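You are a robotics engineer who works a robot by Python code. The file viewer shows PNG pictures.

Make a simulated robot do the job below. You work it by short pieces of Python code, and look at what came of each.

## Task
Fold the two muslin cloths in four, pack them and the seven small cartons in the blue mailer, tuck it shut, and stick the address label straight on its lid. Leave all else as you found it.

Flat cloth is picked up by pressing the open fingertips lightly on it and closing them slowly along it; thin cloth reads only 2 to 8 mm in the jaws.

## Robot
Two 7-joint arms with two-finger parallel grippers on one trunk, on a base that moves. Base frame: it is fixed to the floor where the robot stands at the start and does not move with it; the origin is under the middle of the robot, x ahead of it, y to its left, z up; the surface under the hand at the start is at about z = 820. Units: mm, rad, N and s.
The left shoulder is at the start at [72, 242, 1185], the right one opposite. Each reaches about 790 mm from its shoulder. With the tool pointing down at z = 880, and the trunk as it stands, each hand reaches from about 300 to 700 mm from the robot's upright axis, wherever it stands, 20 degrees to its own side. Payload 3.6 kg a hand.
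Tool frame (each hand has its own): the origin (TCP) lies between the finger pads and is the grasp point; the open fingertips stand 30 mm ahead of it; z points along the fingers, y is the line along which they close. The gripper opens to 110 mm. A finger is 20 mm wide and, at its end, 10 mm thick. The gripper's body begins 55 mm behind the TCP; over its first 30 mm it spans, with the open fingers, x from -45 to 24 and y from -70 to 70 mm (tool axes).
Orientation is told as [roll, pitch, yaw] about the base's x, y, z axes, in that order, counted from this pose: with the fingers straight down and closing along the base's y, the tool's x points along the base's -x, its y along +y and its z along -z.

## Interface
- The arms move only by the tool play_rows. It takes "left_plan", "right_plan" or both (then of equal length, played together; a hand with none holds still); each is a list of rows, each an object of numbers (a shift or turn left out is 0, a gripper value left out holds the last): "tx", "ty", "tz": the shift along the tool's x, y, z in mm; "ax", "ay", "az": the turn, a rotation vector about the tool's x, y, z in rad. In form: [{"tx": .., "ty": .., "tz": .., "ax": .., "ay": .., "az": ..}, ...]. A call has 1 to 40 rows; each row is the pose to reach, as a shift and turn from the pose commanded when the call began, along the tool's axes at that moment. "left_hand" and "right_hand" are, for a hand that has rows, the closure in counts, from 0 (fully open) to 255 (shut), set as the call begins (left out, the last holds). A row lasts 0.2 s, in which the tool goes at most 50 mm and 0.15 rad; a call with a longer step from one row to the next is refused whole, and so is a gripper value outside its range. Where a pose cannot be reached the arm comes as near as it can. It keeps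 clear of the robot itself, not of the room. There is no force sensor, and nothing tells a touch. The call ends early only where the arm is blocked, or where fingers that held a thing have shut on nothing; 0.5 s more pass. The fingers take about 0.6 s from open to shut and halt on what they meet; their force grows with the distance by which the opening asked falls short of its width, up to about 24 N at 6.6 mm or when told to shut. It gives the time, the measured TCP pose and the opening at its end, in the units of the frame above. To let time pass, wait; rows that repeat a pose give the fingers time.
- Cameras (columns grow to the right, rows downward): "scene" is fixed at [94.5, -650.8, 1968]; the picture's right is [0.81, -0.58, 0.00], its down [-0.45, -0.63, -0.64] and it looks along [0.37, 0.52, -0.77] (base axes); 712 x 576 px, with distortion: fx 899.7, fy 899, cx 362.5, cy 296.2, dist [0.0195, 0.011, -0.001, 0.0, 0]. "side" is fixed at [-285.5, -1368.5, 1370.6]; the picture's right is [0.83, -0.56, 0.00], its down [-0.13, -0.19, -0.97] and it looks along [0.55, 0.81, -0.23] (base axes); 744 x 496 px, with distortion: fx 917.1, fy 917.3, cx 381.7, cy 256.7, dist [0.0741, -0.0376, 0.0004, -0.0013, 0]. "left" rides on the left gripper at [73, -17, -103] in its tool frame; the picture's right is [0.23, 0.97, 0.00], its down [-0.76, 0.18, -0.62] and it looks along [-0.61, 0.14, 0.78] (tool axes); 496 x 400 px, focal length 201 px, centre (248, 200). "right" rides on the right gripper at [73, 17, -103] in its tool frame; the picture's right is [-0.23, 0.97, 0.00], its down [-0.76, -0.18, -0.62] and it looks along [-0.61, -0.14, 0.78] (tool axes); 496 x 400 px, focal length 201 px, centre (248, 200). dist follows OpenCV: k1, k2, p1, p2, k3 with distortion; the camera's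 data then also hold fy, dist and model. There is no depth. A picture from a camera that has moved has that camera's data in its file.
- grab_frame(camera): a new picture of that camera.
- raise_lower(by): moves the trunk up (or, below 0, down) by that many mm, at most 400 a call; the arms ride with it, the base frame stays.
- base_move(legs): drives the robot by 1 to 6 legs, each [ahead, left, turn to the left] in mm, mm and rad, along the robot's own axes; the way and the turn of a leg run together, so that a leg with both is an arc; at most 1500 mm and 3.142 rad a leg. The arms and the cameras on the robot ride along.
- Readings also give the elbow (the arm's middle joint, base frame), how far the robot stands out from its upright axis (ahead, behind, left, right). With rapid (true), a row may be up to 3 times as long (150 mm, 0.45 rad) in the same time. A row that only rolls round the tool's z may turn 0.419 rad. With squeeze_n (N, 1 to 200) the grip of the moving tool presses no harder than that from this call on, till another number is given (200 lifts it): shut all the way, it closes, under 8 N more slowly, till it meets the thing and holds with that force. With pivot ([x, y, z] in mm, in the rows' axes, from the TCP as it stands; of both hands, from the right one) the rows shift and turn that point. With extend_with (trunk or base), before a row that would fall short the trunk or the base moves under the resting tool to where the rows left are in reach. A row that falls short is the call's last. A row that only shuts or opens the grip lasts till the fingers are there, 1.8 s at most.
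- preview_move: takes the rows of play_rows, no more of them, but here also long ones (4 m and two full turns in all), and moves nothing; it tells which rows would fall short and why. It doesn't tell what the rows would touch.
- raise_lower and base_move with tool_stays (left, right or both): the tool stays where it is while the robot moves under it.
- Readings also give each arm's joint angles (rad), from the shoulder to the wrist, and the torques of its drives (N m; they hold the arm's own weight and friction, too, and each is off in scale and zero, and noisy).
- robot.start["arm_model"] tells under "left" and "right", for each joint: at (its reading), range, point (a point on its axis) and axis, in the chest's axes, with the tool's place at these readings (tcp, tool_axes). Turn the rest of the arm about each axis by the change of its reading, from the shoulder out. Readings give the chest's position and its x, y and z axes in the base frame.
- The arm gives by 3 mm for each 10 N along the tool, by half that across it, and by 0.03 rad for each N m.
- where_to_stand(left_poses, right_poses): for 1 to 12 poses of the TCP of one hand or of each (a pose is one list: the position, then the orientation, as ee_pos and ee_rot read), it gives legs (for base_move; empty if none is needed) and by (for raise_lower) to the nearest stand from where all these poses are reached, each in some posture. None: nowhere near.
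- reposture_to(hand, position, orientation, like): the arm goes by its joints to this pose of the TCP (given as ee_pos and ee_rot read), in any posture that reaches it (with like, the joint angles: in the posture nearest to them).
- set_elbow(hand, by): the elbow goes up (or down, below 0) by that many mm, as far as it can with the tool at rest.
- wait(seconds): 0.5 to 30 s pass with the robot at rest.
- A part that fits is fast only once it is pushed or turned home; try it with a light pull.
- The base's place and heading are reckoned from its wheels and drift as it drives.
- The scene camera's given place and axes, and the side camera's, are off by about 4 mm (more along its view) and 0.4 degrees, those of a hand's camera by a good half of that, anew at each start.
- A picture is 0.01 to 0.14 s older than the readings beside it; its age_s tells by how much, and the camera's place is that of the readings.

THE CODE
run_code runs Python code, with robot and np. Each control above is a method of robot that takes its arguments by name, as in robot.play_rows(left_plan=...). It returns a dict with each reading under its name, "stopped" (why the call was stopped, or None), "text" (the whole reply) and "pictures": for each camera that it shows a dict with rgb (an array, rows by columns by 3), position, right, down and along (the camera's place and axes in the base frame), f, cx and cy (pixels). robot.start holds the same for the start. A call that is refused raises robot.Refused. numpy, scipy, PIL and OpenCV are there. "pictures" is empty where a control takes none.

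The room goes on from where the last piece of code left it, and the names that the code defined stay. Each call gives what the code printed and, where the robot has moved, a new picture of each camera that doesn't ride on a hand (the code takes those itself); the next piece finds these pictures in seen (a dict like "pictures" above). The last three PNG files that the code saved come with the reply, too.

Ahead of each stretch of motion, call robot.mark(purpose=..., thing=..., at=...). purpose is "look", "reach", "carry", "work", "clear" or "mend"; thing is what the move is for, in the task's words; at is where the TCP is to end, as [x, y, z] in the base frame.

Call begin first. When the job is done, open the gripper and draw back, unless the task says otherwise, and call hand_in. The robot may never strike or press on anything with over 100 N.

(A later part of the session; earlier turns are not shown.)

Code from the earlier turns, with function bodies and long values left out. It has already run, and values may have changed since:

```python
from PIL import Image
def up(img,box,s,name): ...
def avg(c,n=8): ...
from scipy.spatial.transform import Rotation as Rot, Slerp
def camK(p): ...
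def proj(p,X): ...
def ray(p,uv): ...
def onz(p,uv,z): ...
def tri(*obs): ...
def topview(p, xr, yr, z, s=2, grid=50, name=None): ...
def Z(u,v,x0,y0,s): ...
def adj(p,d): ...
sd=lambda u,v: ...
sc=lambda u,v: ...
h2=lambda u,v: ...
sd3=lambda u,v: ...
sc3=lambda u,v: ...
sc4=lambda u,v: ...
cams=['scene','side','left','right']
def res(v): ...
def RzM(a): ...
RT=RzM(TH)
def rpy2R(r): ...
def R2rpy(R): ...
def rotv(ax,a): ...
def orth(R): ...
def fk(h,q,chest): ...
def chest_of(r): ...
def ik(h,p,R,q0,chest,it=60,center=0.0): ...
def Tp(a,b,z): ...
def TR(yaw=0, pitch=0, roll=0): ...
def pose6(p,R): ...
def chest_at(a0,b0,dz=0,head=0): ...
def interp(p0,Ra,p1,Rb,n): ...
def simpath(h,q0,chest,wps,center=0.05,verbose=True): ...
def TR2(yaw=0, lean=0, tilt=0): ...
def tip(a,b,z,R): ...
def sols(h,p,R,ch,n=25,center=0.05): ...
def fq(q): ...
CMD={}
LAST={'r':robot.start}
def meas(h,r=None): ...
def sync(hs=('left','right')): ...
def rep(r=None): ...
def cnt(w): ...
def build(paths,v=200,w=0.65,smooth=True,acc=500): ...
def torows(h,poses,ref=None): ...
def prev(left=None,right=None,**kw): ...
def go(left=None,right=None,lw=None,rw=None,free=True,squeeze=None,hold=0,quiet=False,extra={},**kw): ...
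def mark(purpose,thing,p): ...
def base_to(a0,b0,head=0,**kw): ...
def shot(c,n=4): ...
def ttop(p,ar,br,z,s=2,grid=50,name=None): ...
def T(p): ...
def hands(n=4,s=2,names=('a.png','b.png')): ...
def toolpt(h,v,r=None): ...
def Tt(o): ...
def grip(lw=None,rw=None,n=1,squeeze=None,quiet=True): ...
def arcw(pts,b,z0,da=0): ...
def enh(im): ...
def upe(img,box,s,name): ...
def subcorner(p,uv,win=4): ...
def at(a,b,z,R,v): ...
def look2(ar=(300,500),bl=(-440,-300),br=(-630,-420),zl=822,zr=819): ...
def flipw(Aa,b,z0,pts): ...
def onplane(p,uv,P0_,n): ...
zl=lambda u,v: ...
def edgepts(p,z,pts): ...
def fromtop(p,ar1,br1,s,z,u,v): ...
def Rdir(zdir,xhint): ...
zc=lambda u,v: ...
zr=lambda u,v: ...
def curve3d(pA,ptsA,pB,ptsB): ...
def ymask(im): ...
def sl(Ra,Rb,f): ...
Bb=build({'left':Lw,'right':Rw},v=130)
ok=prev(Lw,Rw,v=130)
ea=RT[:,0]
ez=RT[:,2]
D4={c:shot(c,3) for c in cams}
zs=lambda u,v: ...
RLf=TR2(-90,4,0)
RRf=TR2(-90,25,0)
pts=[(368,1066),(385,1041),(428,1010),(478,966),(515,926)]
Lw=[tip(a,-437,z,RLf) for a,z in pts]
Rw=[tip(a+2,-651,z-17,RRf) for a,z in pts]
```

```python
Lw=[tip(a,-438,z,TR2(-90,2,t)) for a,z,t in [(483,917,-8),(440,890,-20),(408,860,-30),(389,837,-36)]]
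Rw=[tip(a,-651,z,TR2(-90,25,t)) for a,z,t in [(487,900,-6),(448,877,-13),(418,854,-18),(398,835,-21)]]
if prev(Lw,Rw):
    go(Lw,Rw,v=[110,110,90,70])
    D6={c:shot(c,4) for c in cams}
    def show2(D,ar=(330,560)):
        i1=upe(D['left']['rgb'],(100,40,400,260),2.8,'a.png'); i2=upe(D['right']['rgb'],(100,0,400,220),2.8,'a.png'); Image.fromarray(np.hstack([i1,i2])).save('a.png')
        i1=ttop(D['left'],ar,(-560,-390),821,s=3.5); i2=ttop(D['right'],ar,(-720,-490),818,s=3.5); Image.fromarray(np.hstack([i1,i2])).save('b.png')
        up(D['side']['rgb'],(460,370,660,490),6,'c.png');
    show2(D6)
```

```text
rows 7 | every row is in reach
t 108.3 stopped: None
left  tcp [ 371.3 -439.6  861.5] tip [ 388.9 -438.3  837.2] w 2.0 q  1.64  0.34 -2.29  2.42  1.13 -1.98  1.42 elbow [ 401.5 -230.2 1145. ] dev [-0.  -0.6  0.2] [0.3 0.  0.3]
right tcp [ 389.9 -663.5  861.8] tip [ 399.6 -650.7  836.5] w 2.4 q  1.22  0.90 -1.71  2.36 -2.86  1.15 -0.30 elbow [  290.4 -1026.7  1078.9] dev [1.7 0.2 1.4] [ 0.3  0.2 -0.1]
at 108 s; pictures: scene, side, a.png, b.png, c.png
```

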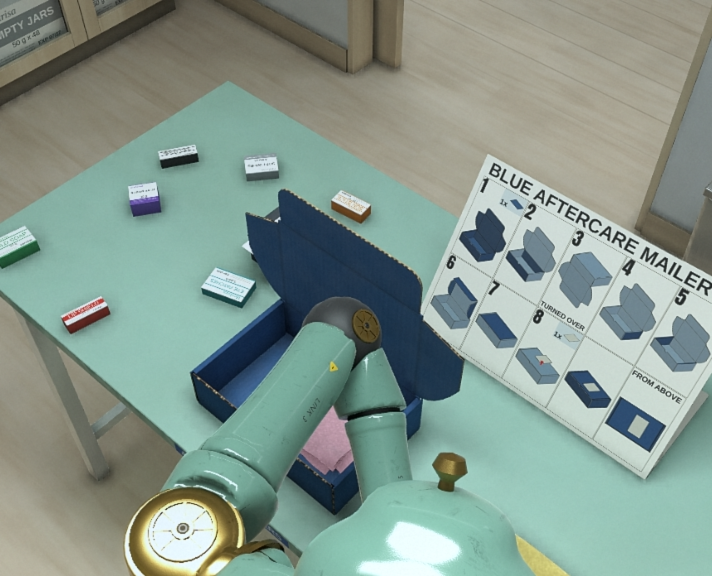

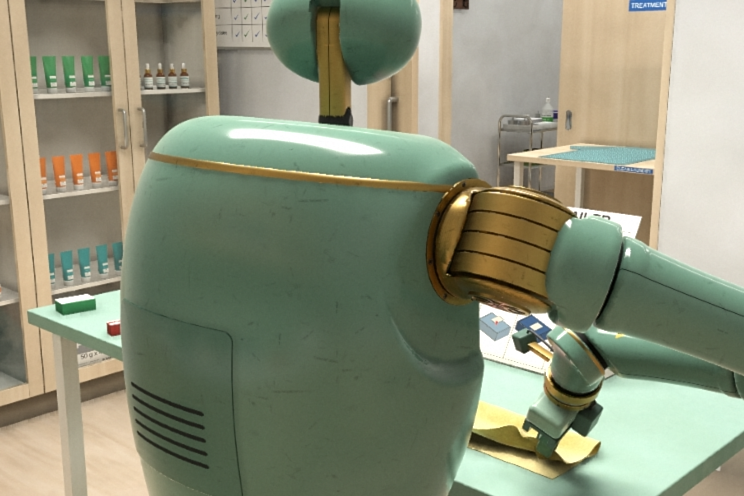

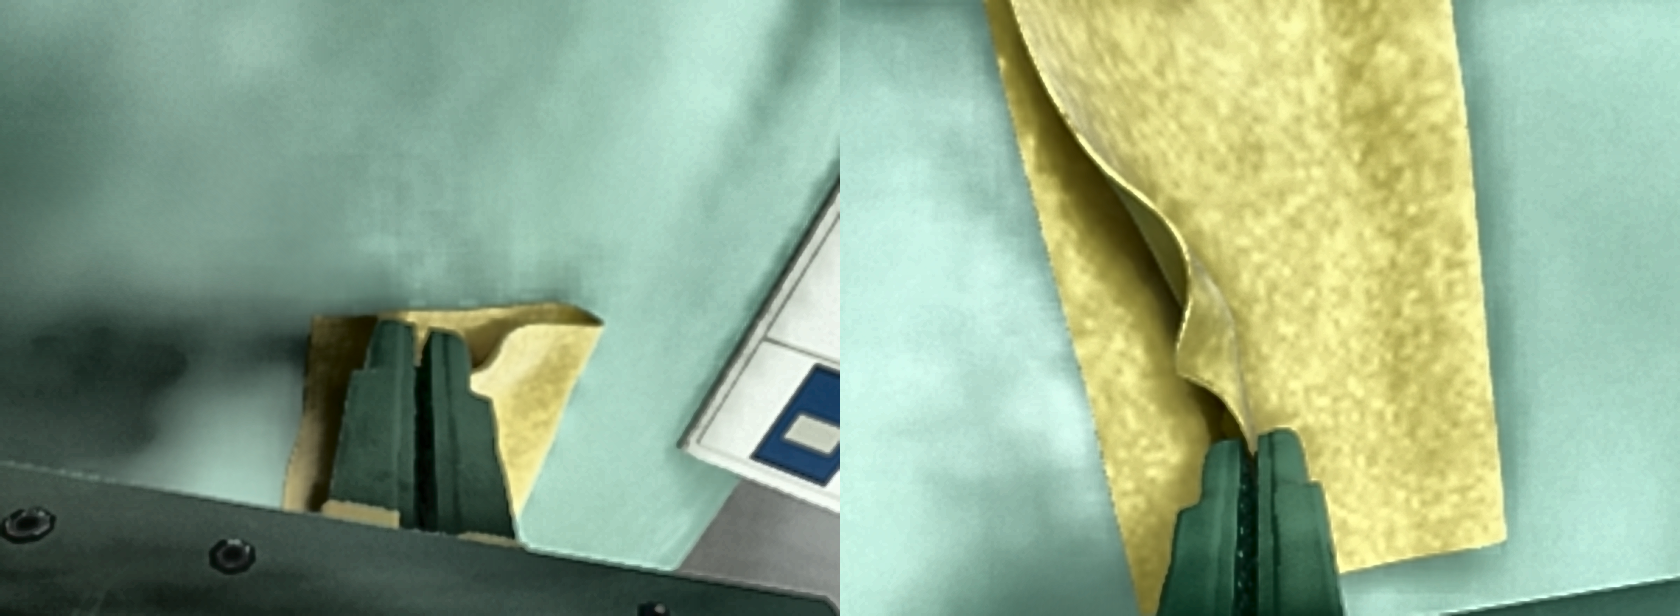

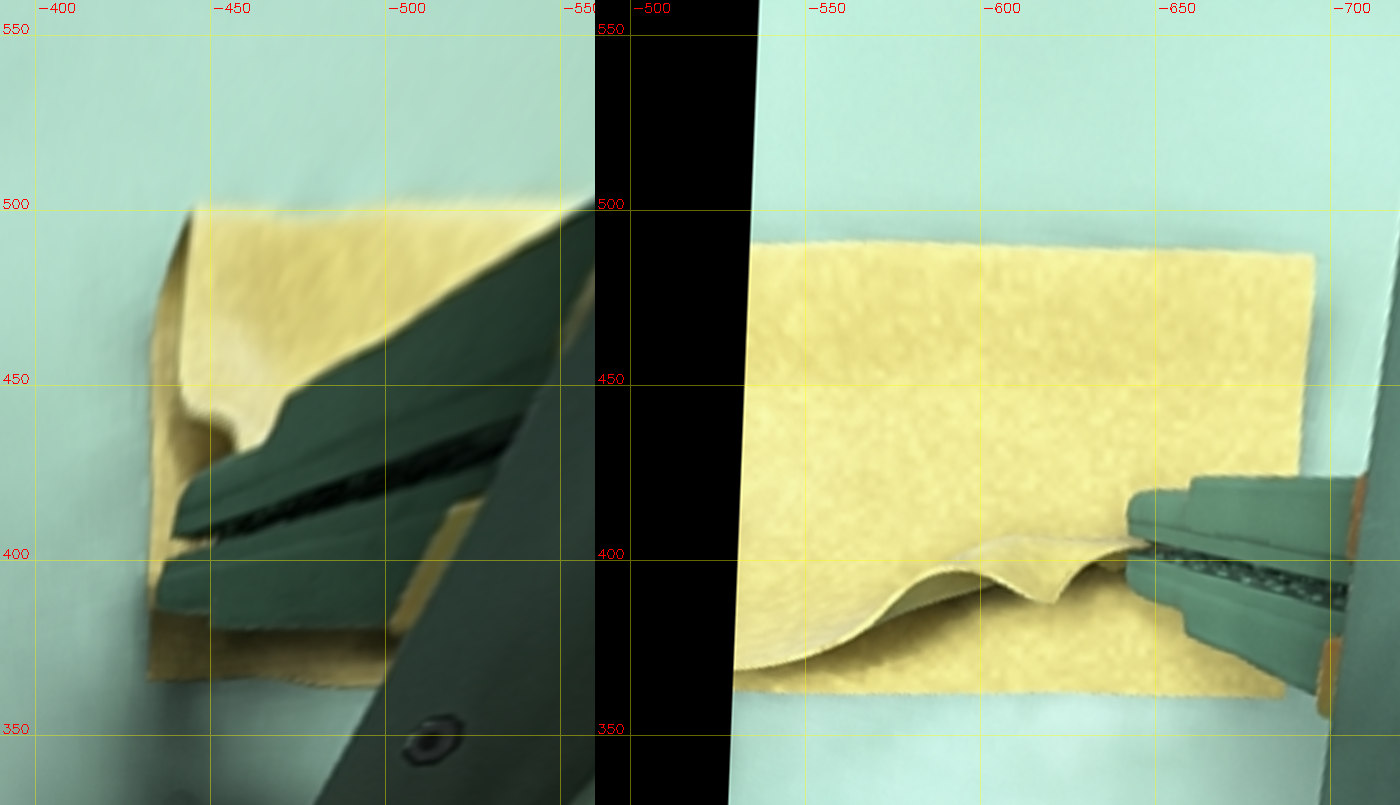

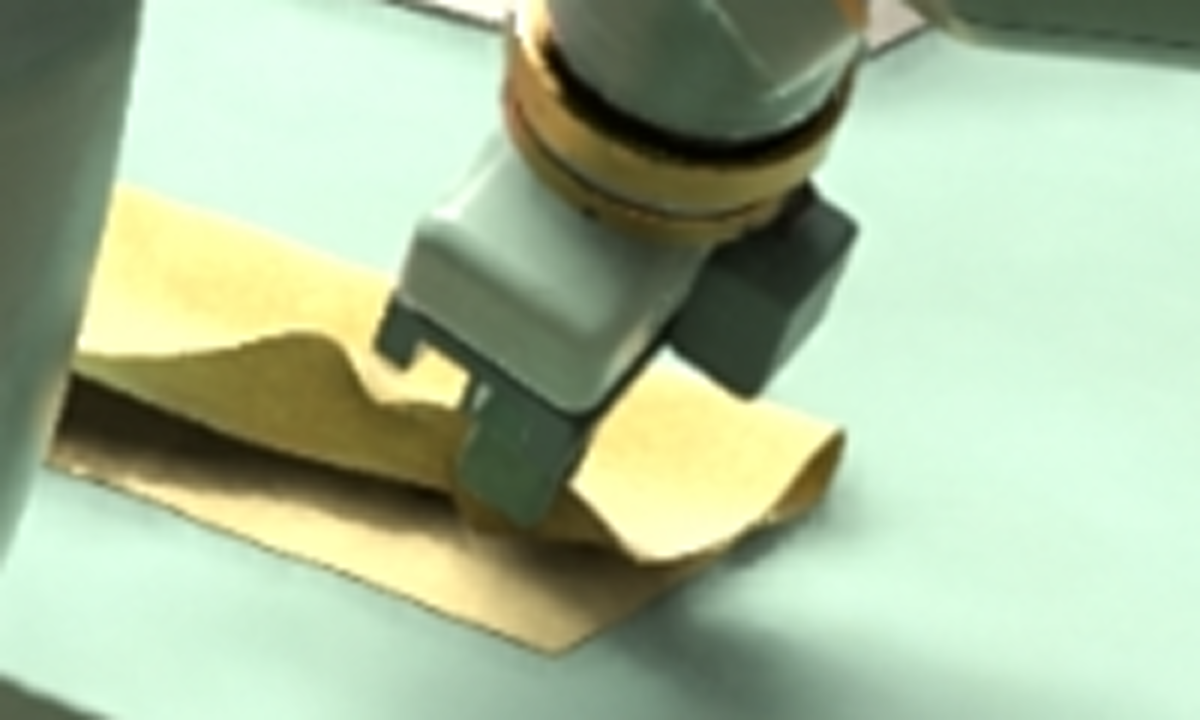

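```python
Rd=TR2(-45)
Rw=[tip(398,-652,832,TR2(-62,10,-8)),tip(401,-649,824,Rd),tip(402,-648,817.5,Rd)]
if prev(right=Rw):
    go(right=Rw,v=[60,40,30],free=False)
    mark('clear','yellow muslin cloth',tip(365,-440,880,TR2(-90,2,-20))[0])
    grip(lw=22)
    D7={c:shot(c,4) for c in cams}; show2(D7)
```

```text
rows 9 | every row is in reach
t 110.7 stopped: None
left  tcp [ 370.9 -439.5  861.7] tip [ 388.5 -438.2  837.4] w 2.0 q  1.64  0.34 -2.29  2.42  1.13 -1.98  1.42 elbow [ 401.4 -231.1 1145. ] dev [-0.4  0.1  0.2] [0.  0.  0.1]
right tcp [ 401.5 -647.7  849.4] tip [ 401.5 -647.9  819.4] w 2.4 q  1.59  0.48 -1.94  2.04 -2.30  1.49 -1.16 elbow [ 388.4 -917.8 1140. ] dev [-0.5  0.3  1.9] [-0.4 -0.   0.1]
t 111.3 w 22.0 2.4 None
at 111 s; pictures: scene, side, a.png, b.png, c.png
```

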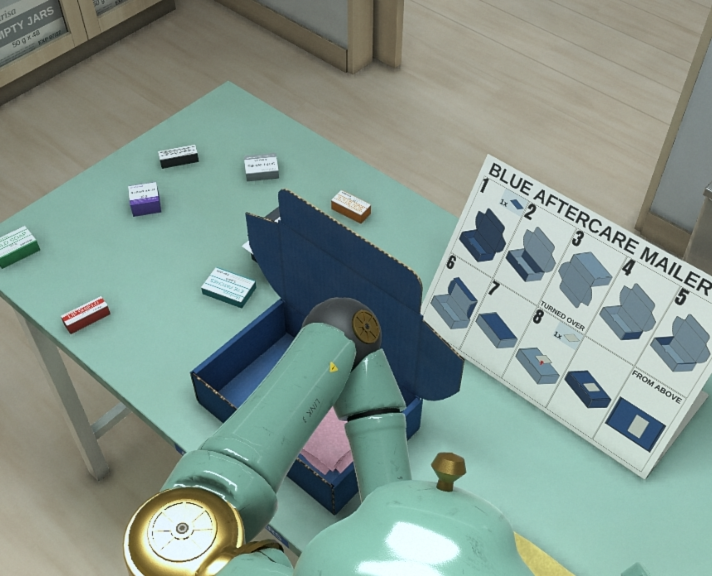

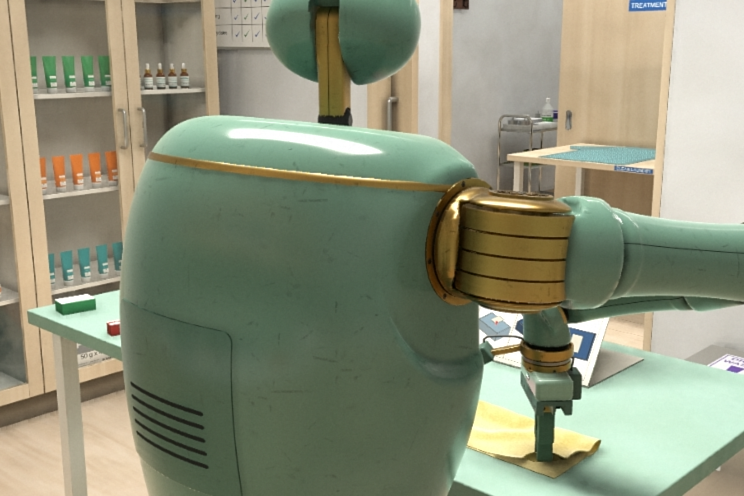

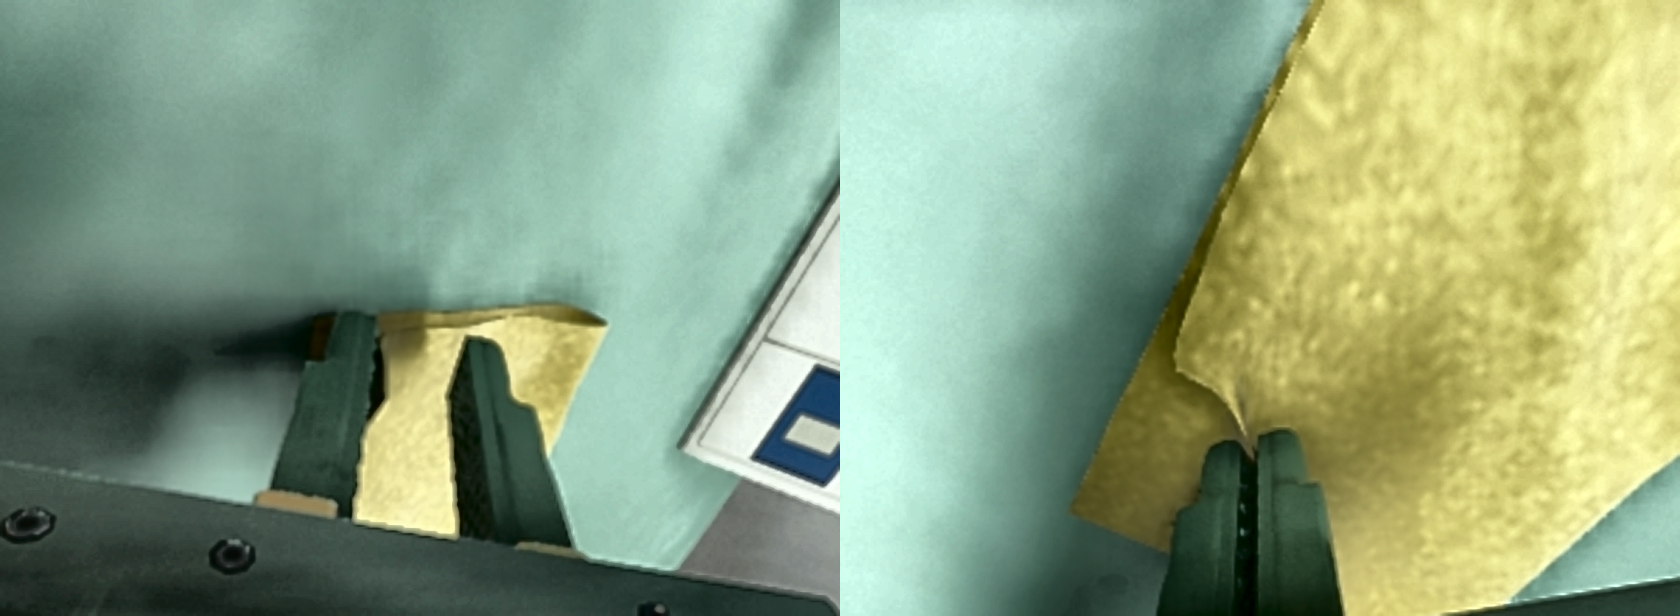

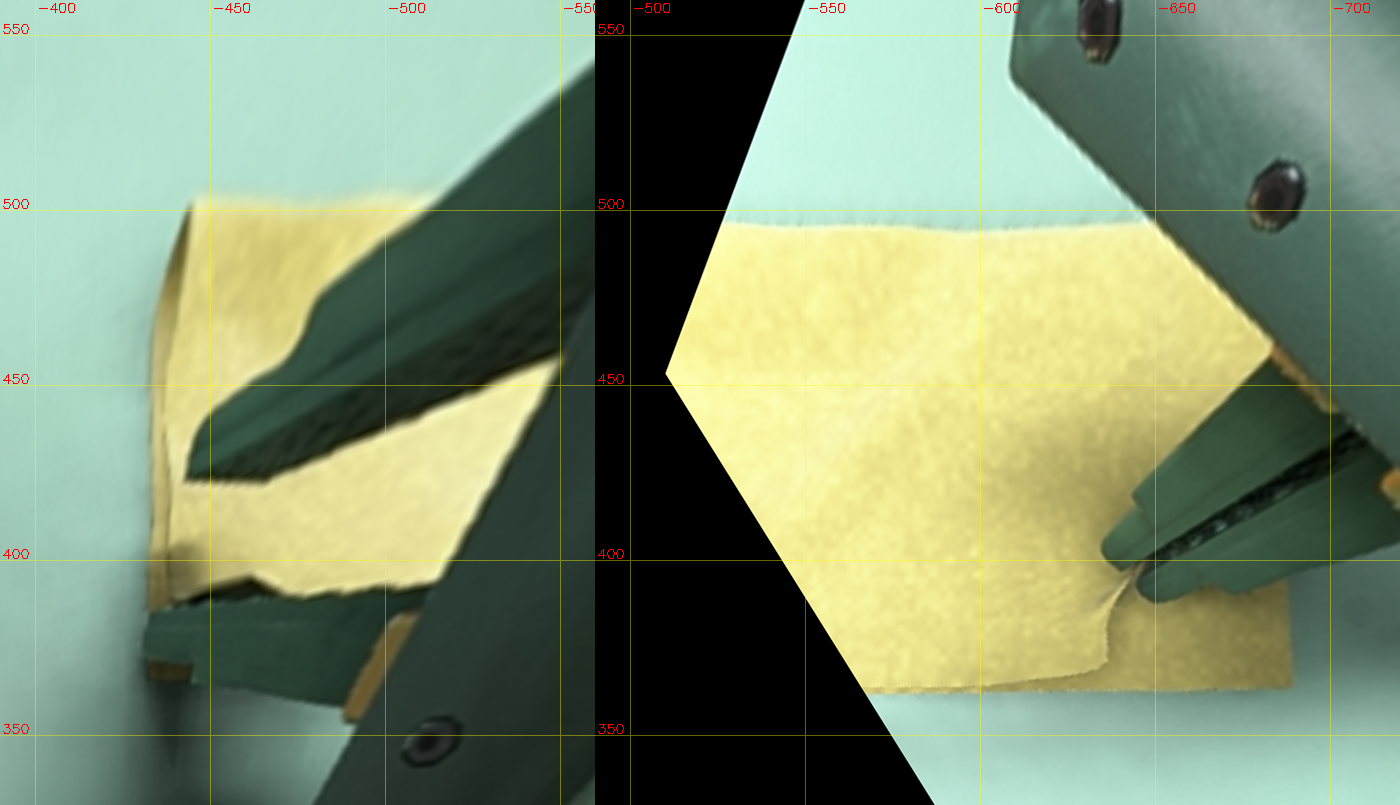

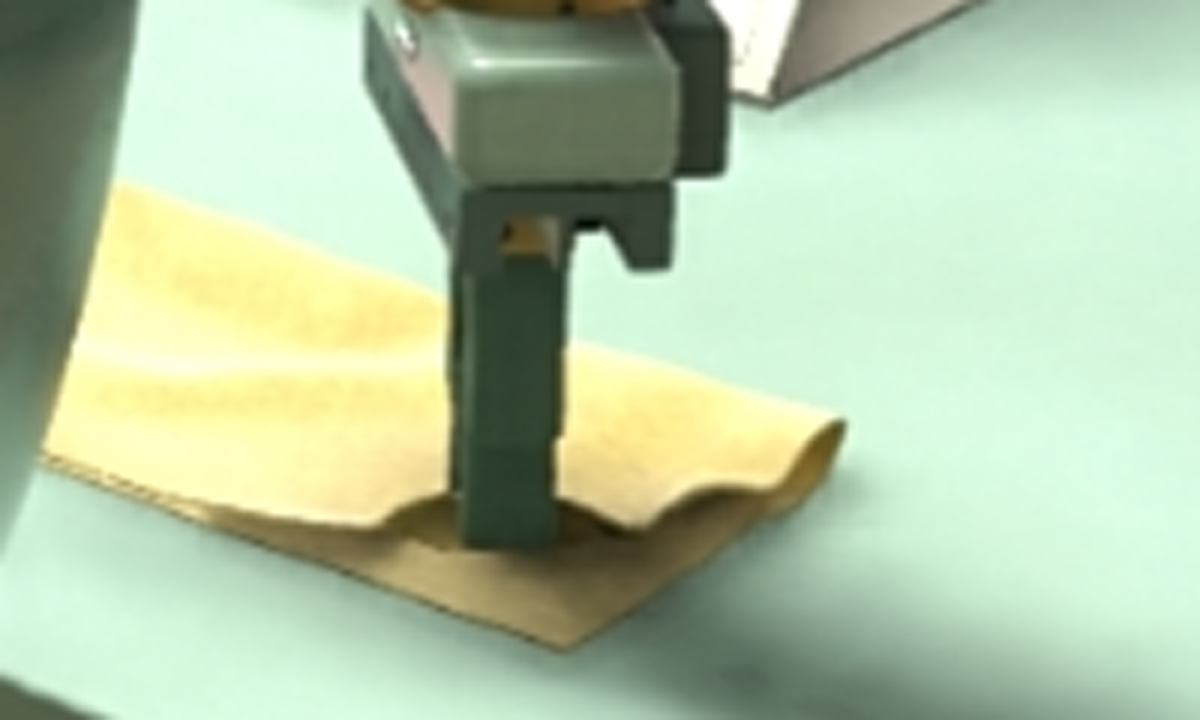

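```python
dd=np.array([-.707,-.707])
Rl=CMD['left'][1]
go([tip(374,-438,856,Rl)],[tip(*(np.array([402,-648])+11*dd),818,Rd)],rw=24,v=60,free=False,quiet=True)
go([tip(372,-438,885,TR2(-88,2,-30))],[tip(*(np.array([402,-648])+23*dd),818.2,Rd)],rw=48,v=70,free=False)
D8={c:shot(c,4) for c in cams}; show2(D8)
```

```text
t 113.0 stopped: None
left  tcp [ 357.4 -440.2  889.3] tip [ 374.2 -438.8  864.5] w 22.0 q  1.65  0.38 -2.19  2.51  1.27 -2.08  1.44 elbow [ 398.3 -221.3 1149. ] dev [  0.4  -1.1 -21.7] [ 1.2 -4.  -0.8]
right tcp [ 388.6 -660.7  849.7] tip [ 388.6 -660.9  819.7] w 48.0 q  1.59  0.52 -1.96  2.10 -2.33  1.49 -1.14 elbow [ 383.5 -930.2 1141.1] dev [2.9 3.6 1.5] [-0.4  0.2  0.3]
at 113 s; pictures: scene, side, a.png, b.png, c.png
```

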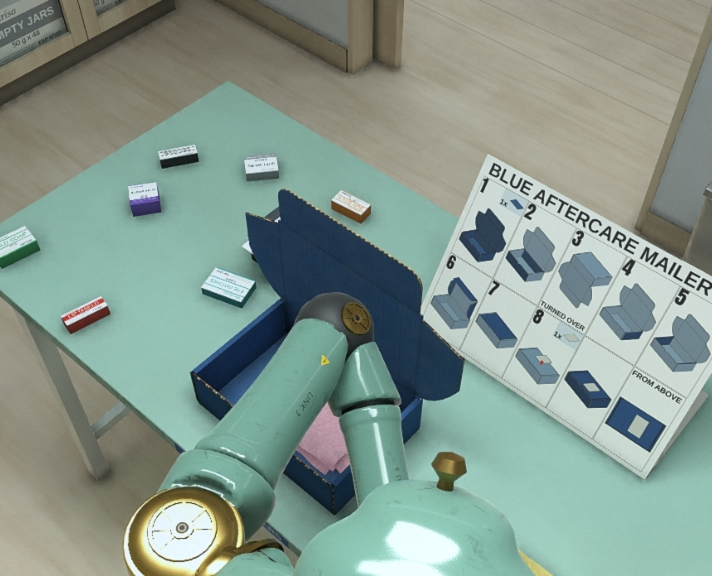

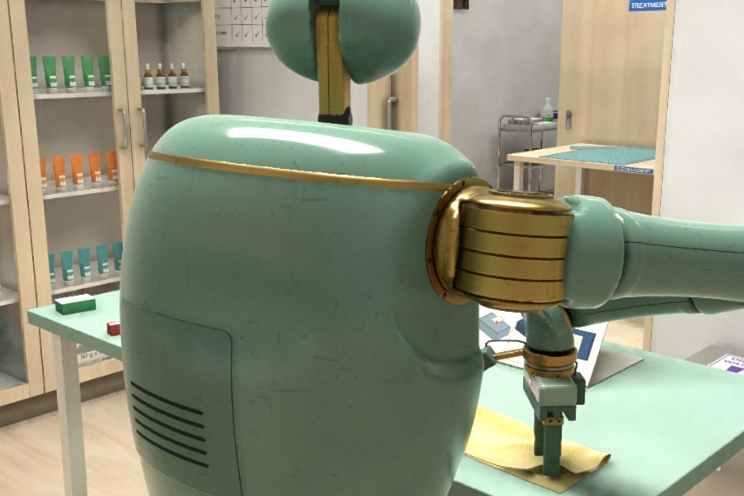

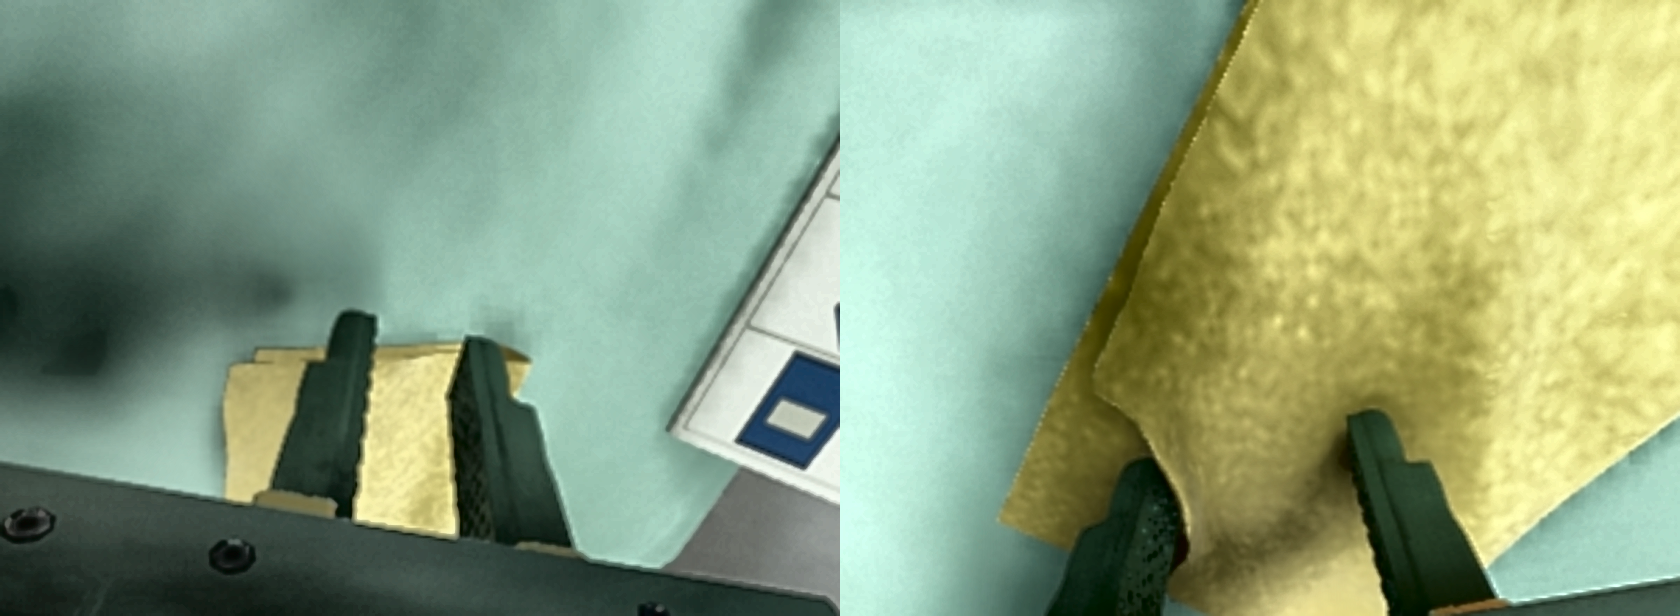

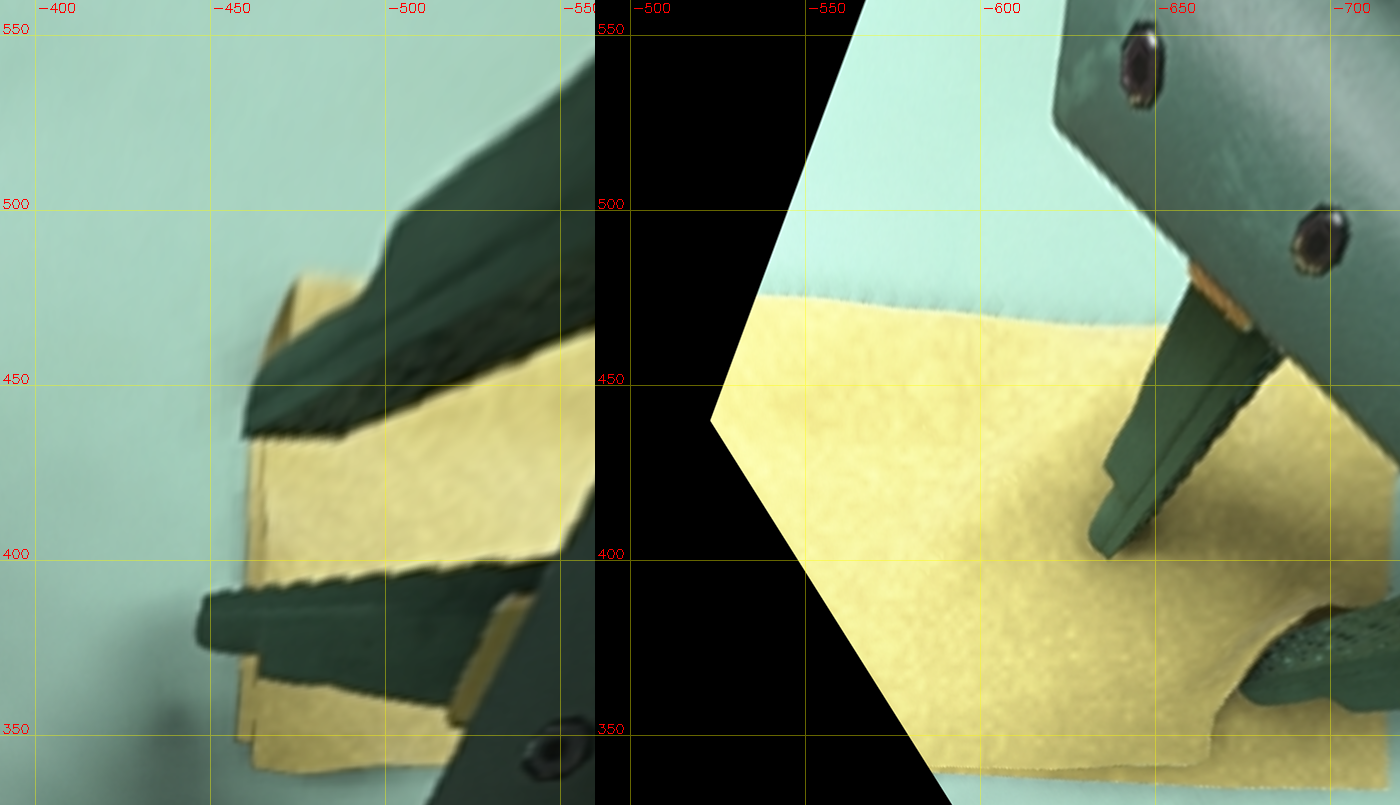

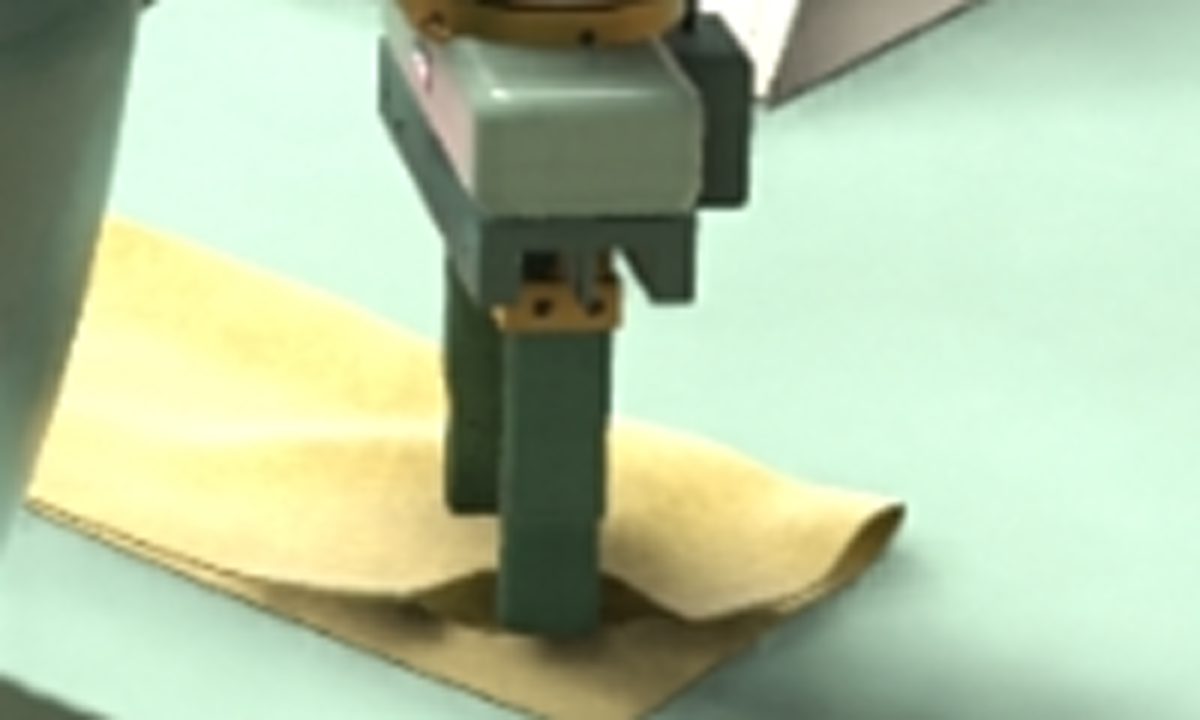

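```python
print(LAST['r']['text'][:400])
sync(['left']); p,R=meas('right'); CMD['right']=(p-1.6*ez,R)
Lw=[tip(400,-470,905,TR2(-75,2,-15)),tip(425,-530,930,TR2(-20,0,0))]
Rw=[tip(388,-662,850,Rd),tip(400,-730,900,TR2(-50,8))]
if prev(Lw,Rw):
    go(Lw,Rw,lw=50,v=[110,160])
    D9={c:shot(c,6) for c in cams}
    ttop(D9['left'],(300,520),(-750,-420),821,s=3.5,name='a.png'); ttop(D9['right'],(300,520),(-750,-420),818,s=3.5,name='b.png'); up(D9['side']['rgb'],(450,390,650,496),6,'c.png');
```

```text
clock: 113.0
left_ee_pos: [447.3, -348.5, 889.3]
left_ee_rot: [0.595, 0.031, -1.309]
left_gripper_width: 22.0
left_joint angles: [1.646, 0.379, -2.187, 2.508, 1.272, -2.08, 1.442]
left_joint torques: [10.8, 0.55, 3.66, 2.46, -0.46, -0.52, 0.02]
left_elbow: [437.9, -126.0, 1149.0]
left hand out of reach, approached as far as the arm can: row 2 (row 2: joint 4 at its end (1 is at the shoulder); shor
rows 12 | every row is in reach
t 115.9 stopped: None
left  tcp [ 425.1 -530.4  960.4] tip [ 425.1 -530.5  930.4] w 49.9 q  1.85  0.30 -1.83  1.94  2.08 -1.57  1.72 elbow [ 406.4 -249.8 1221.9] dev [ 0.1 -0.4  0.4] [-0.2 -0.  -0.1]
right tcp [ 398.7 -735.5  929.2] tip [ 398.8 -731.2  899.5] w 48.2 q  1.73  0.93 -1.85  2.28 -2.13  1.45 -1.32 elbow [  311.9 -1031.7  1181. ] dev [-1.3 -1.4 -0.5] [ 0.4 -0.1 -0.3]
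at 116 s; pictures: scene, side, a.png, b.png, c.png
```

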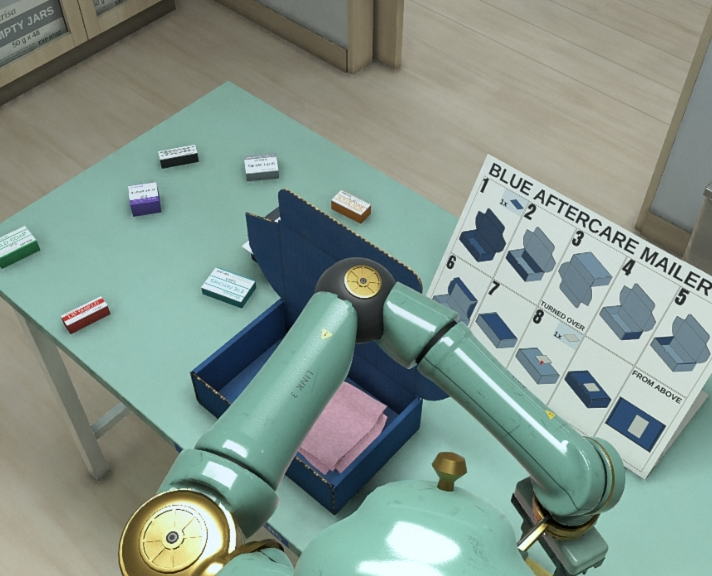

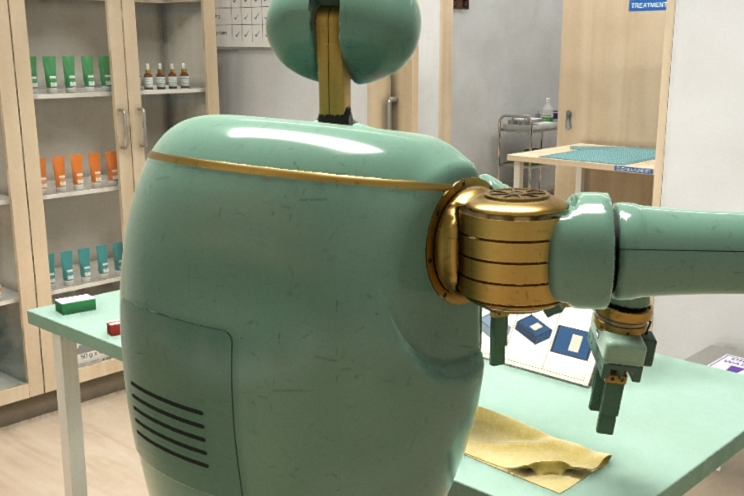

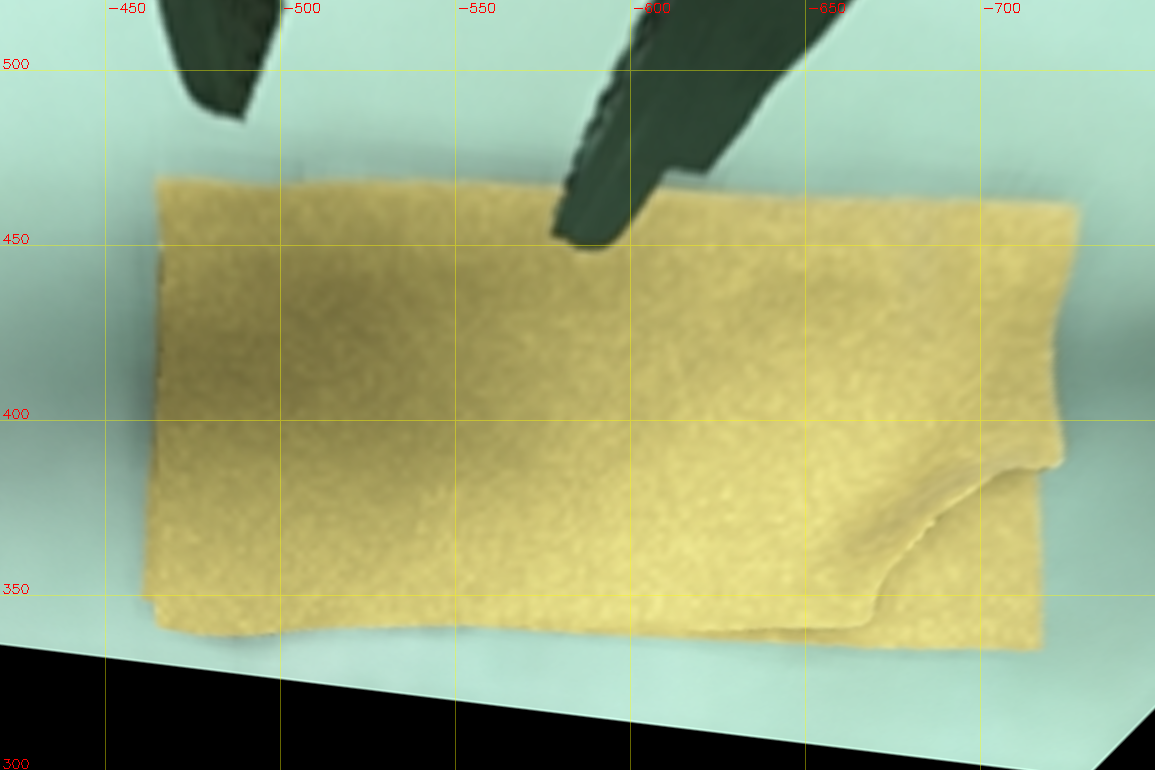

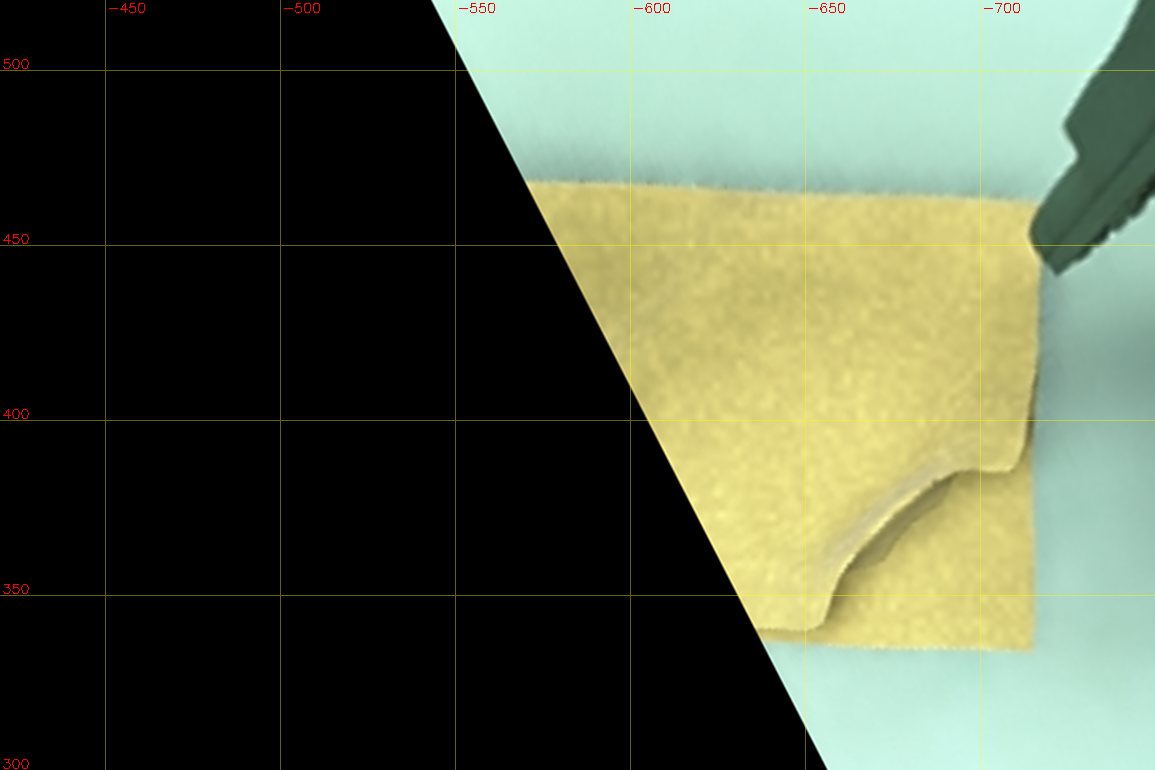

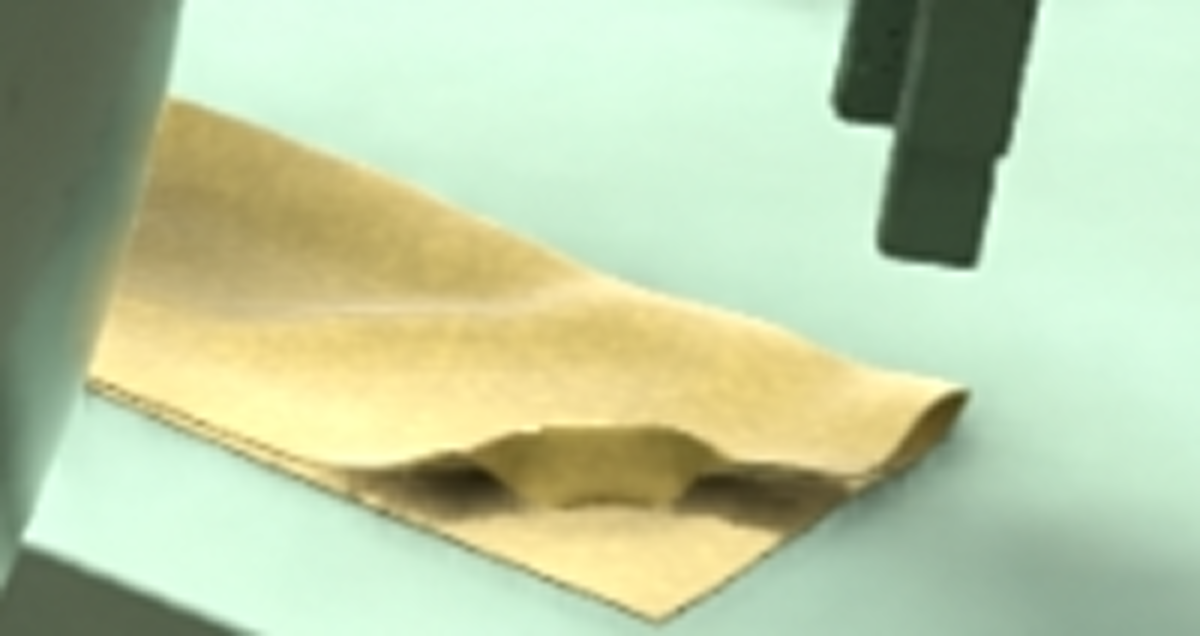

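```python
rep()
```

```text
t 115.9 stopped: None
left  tcp [ 425.1 -530.4  960.4] tip [ 425.1 -530.5  930.4] w 49.9 q  1.85  0.30 -1.83  1.94  2.08 -1.57  1.72 elbow [ 406.4 -249.8 1221.9] dev [0. 0. 0.] [-0.  0.  0.]
right tcp [ 398.7 -735.5  929.2] tip [ 398.8 -731.2  899.5] w 48.2 q  1.73  0.93 -1.85  2.28 -2.13  1.45 -1.32 elbow [  311.9 -1031.7  1181. ] dev [0. 0. 0.] [-0.  0. -0.]
at 116 s; pictures: none, as the robot has not moved
```

```python
E0={c:shot(c,4) for c in ['scene','side','left','right']}
i1=up(E0['left']['rgb'],(0,0,496,400),1.8,'a.png'); i2=up(E0['right']['rgb'],(0,0,496,400),1.8,'a.png')
Image.fromarray(np.hstack([i1,i2])).save('a.png')
up(E0['scene']['rgb'],(0,0,712,576),2,'b.png')
up(E0['side']['rgb'],(0,0,744,496),2,'c.png');
```

```text
at 116 s; pictures: a.png, b.png, c.png
```

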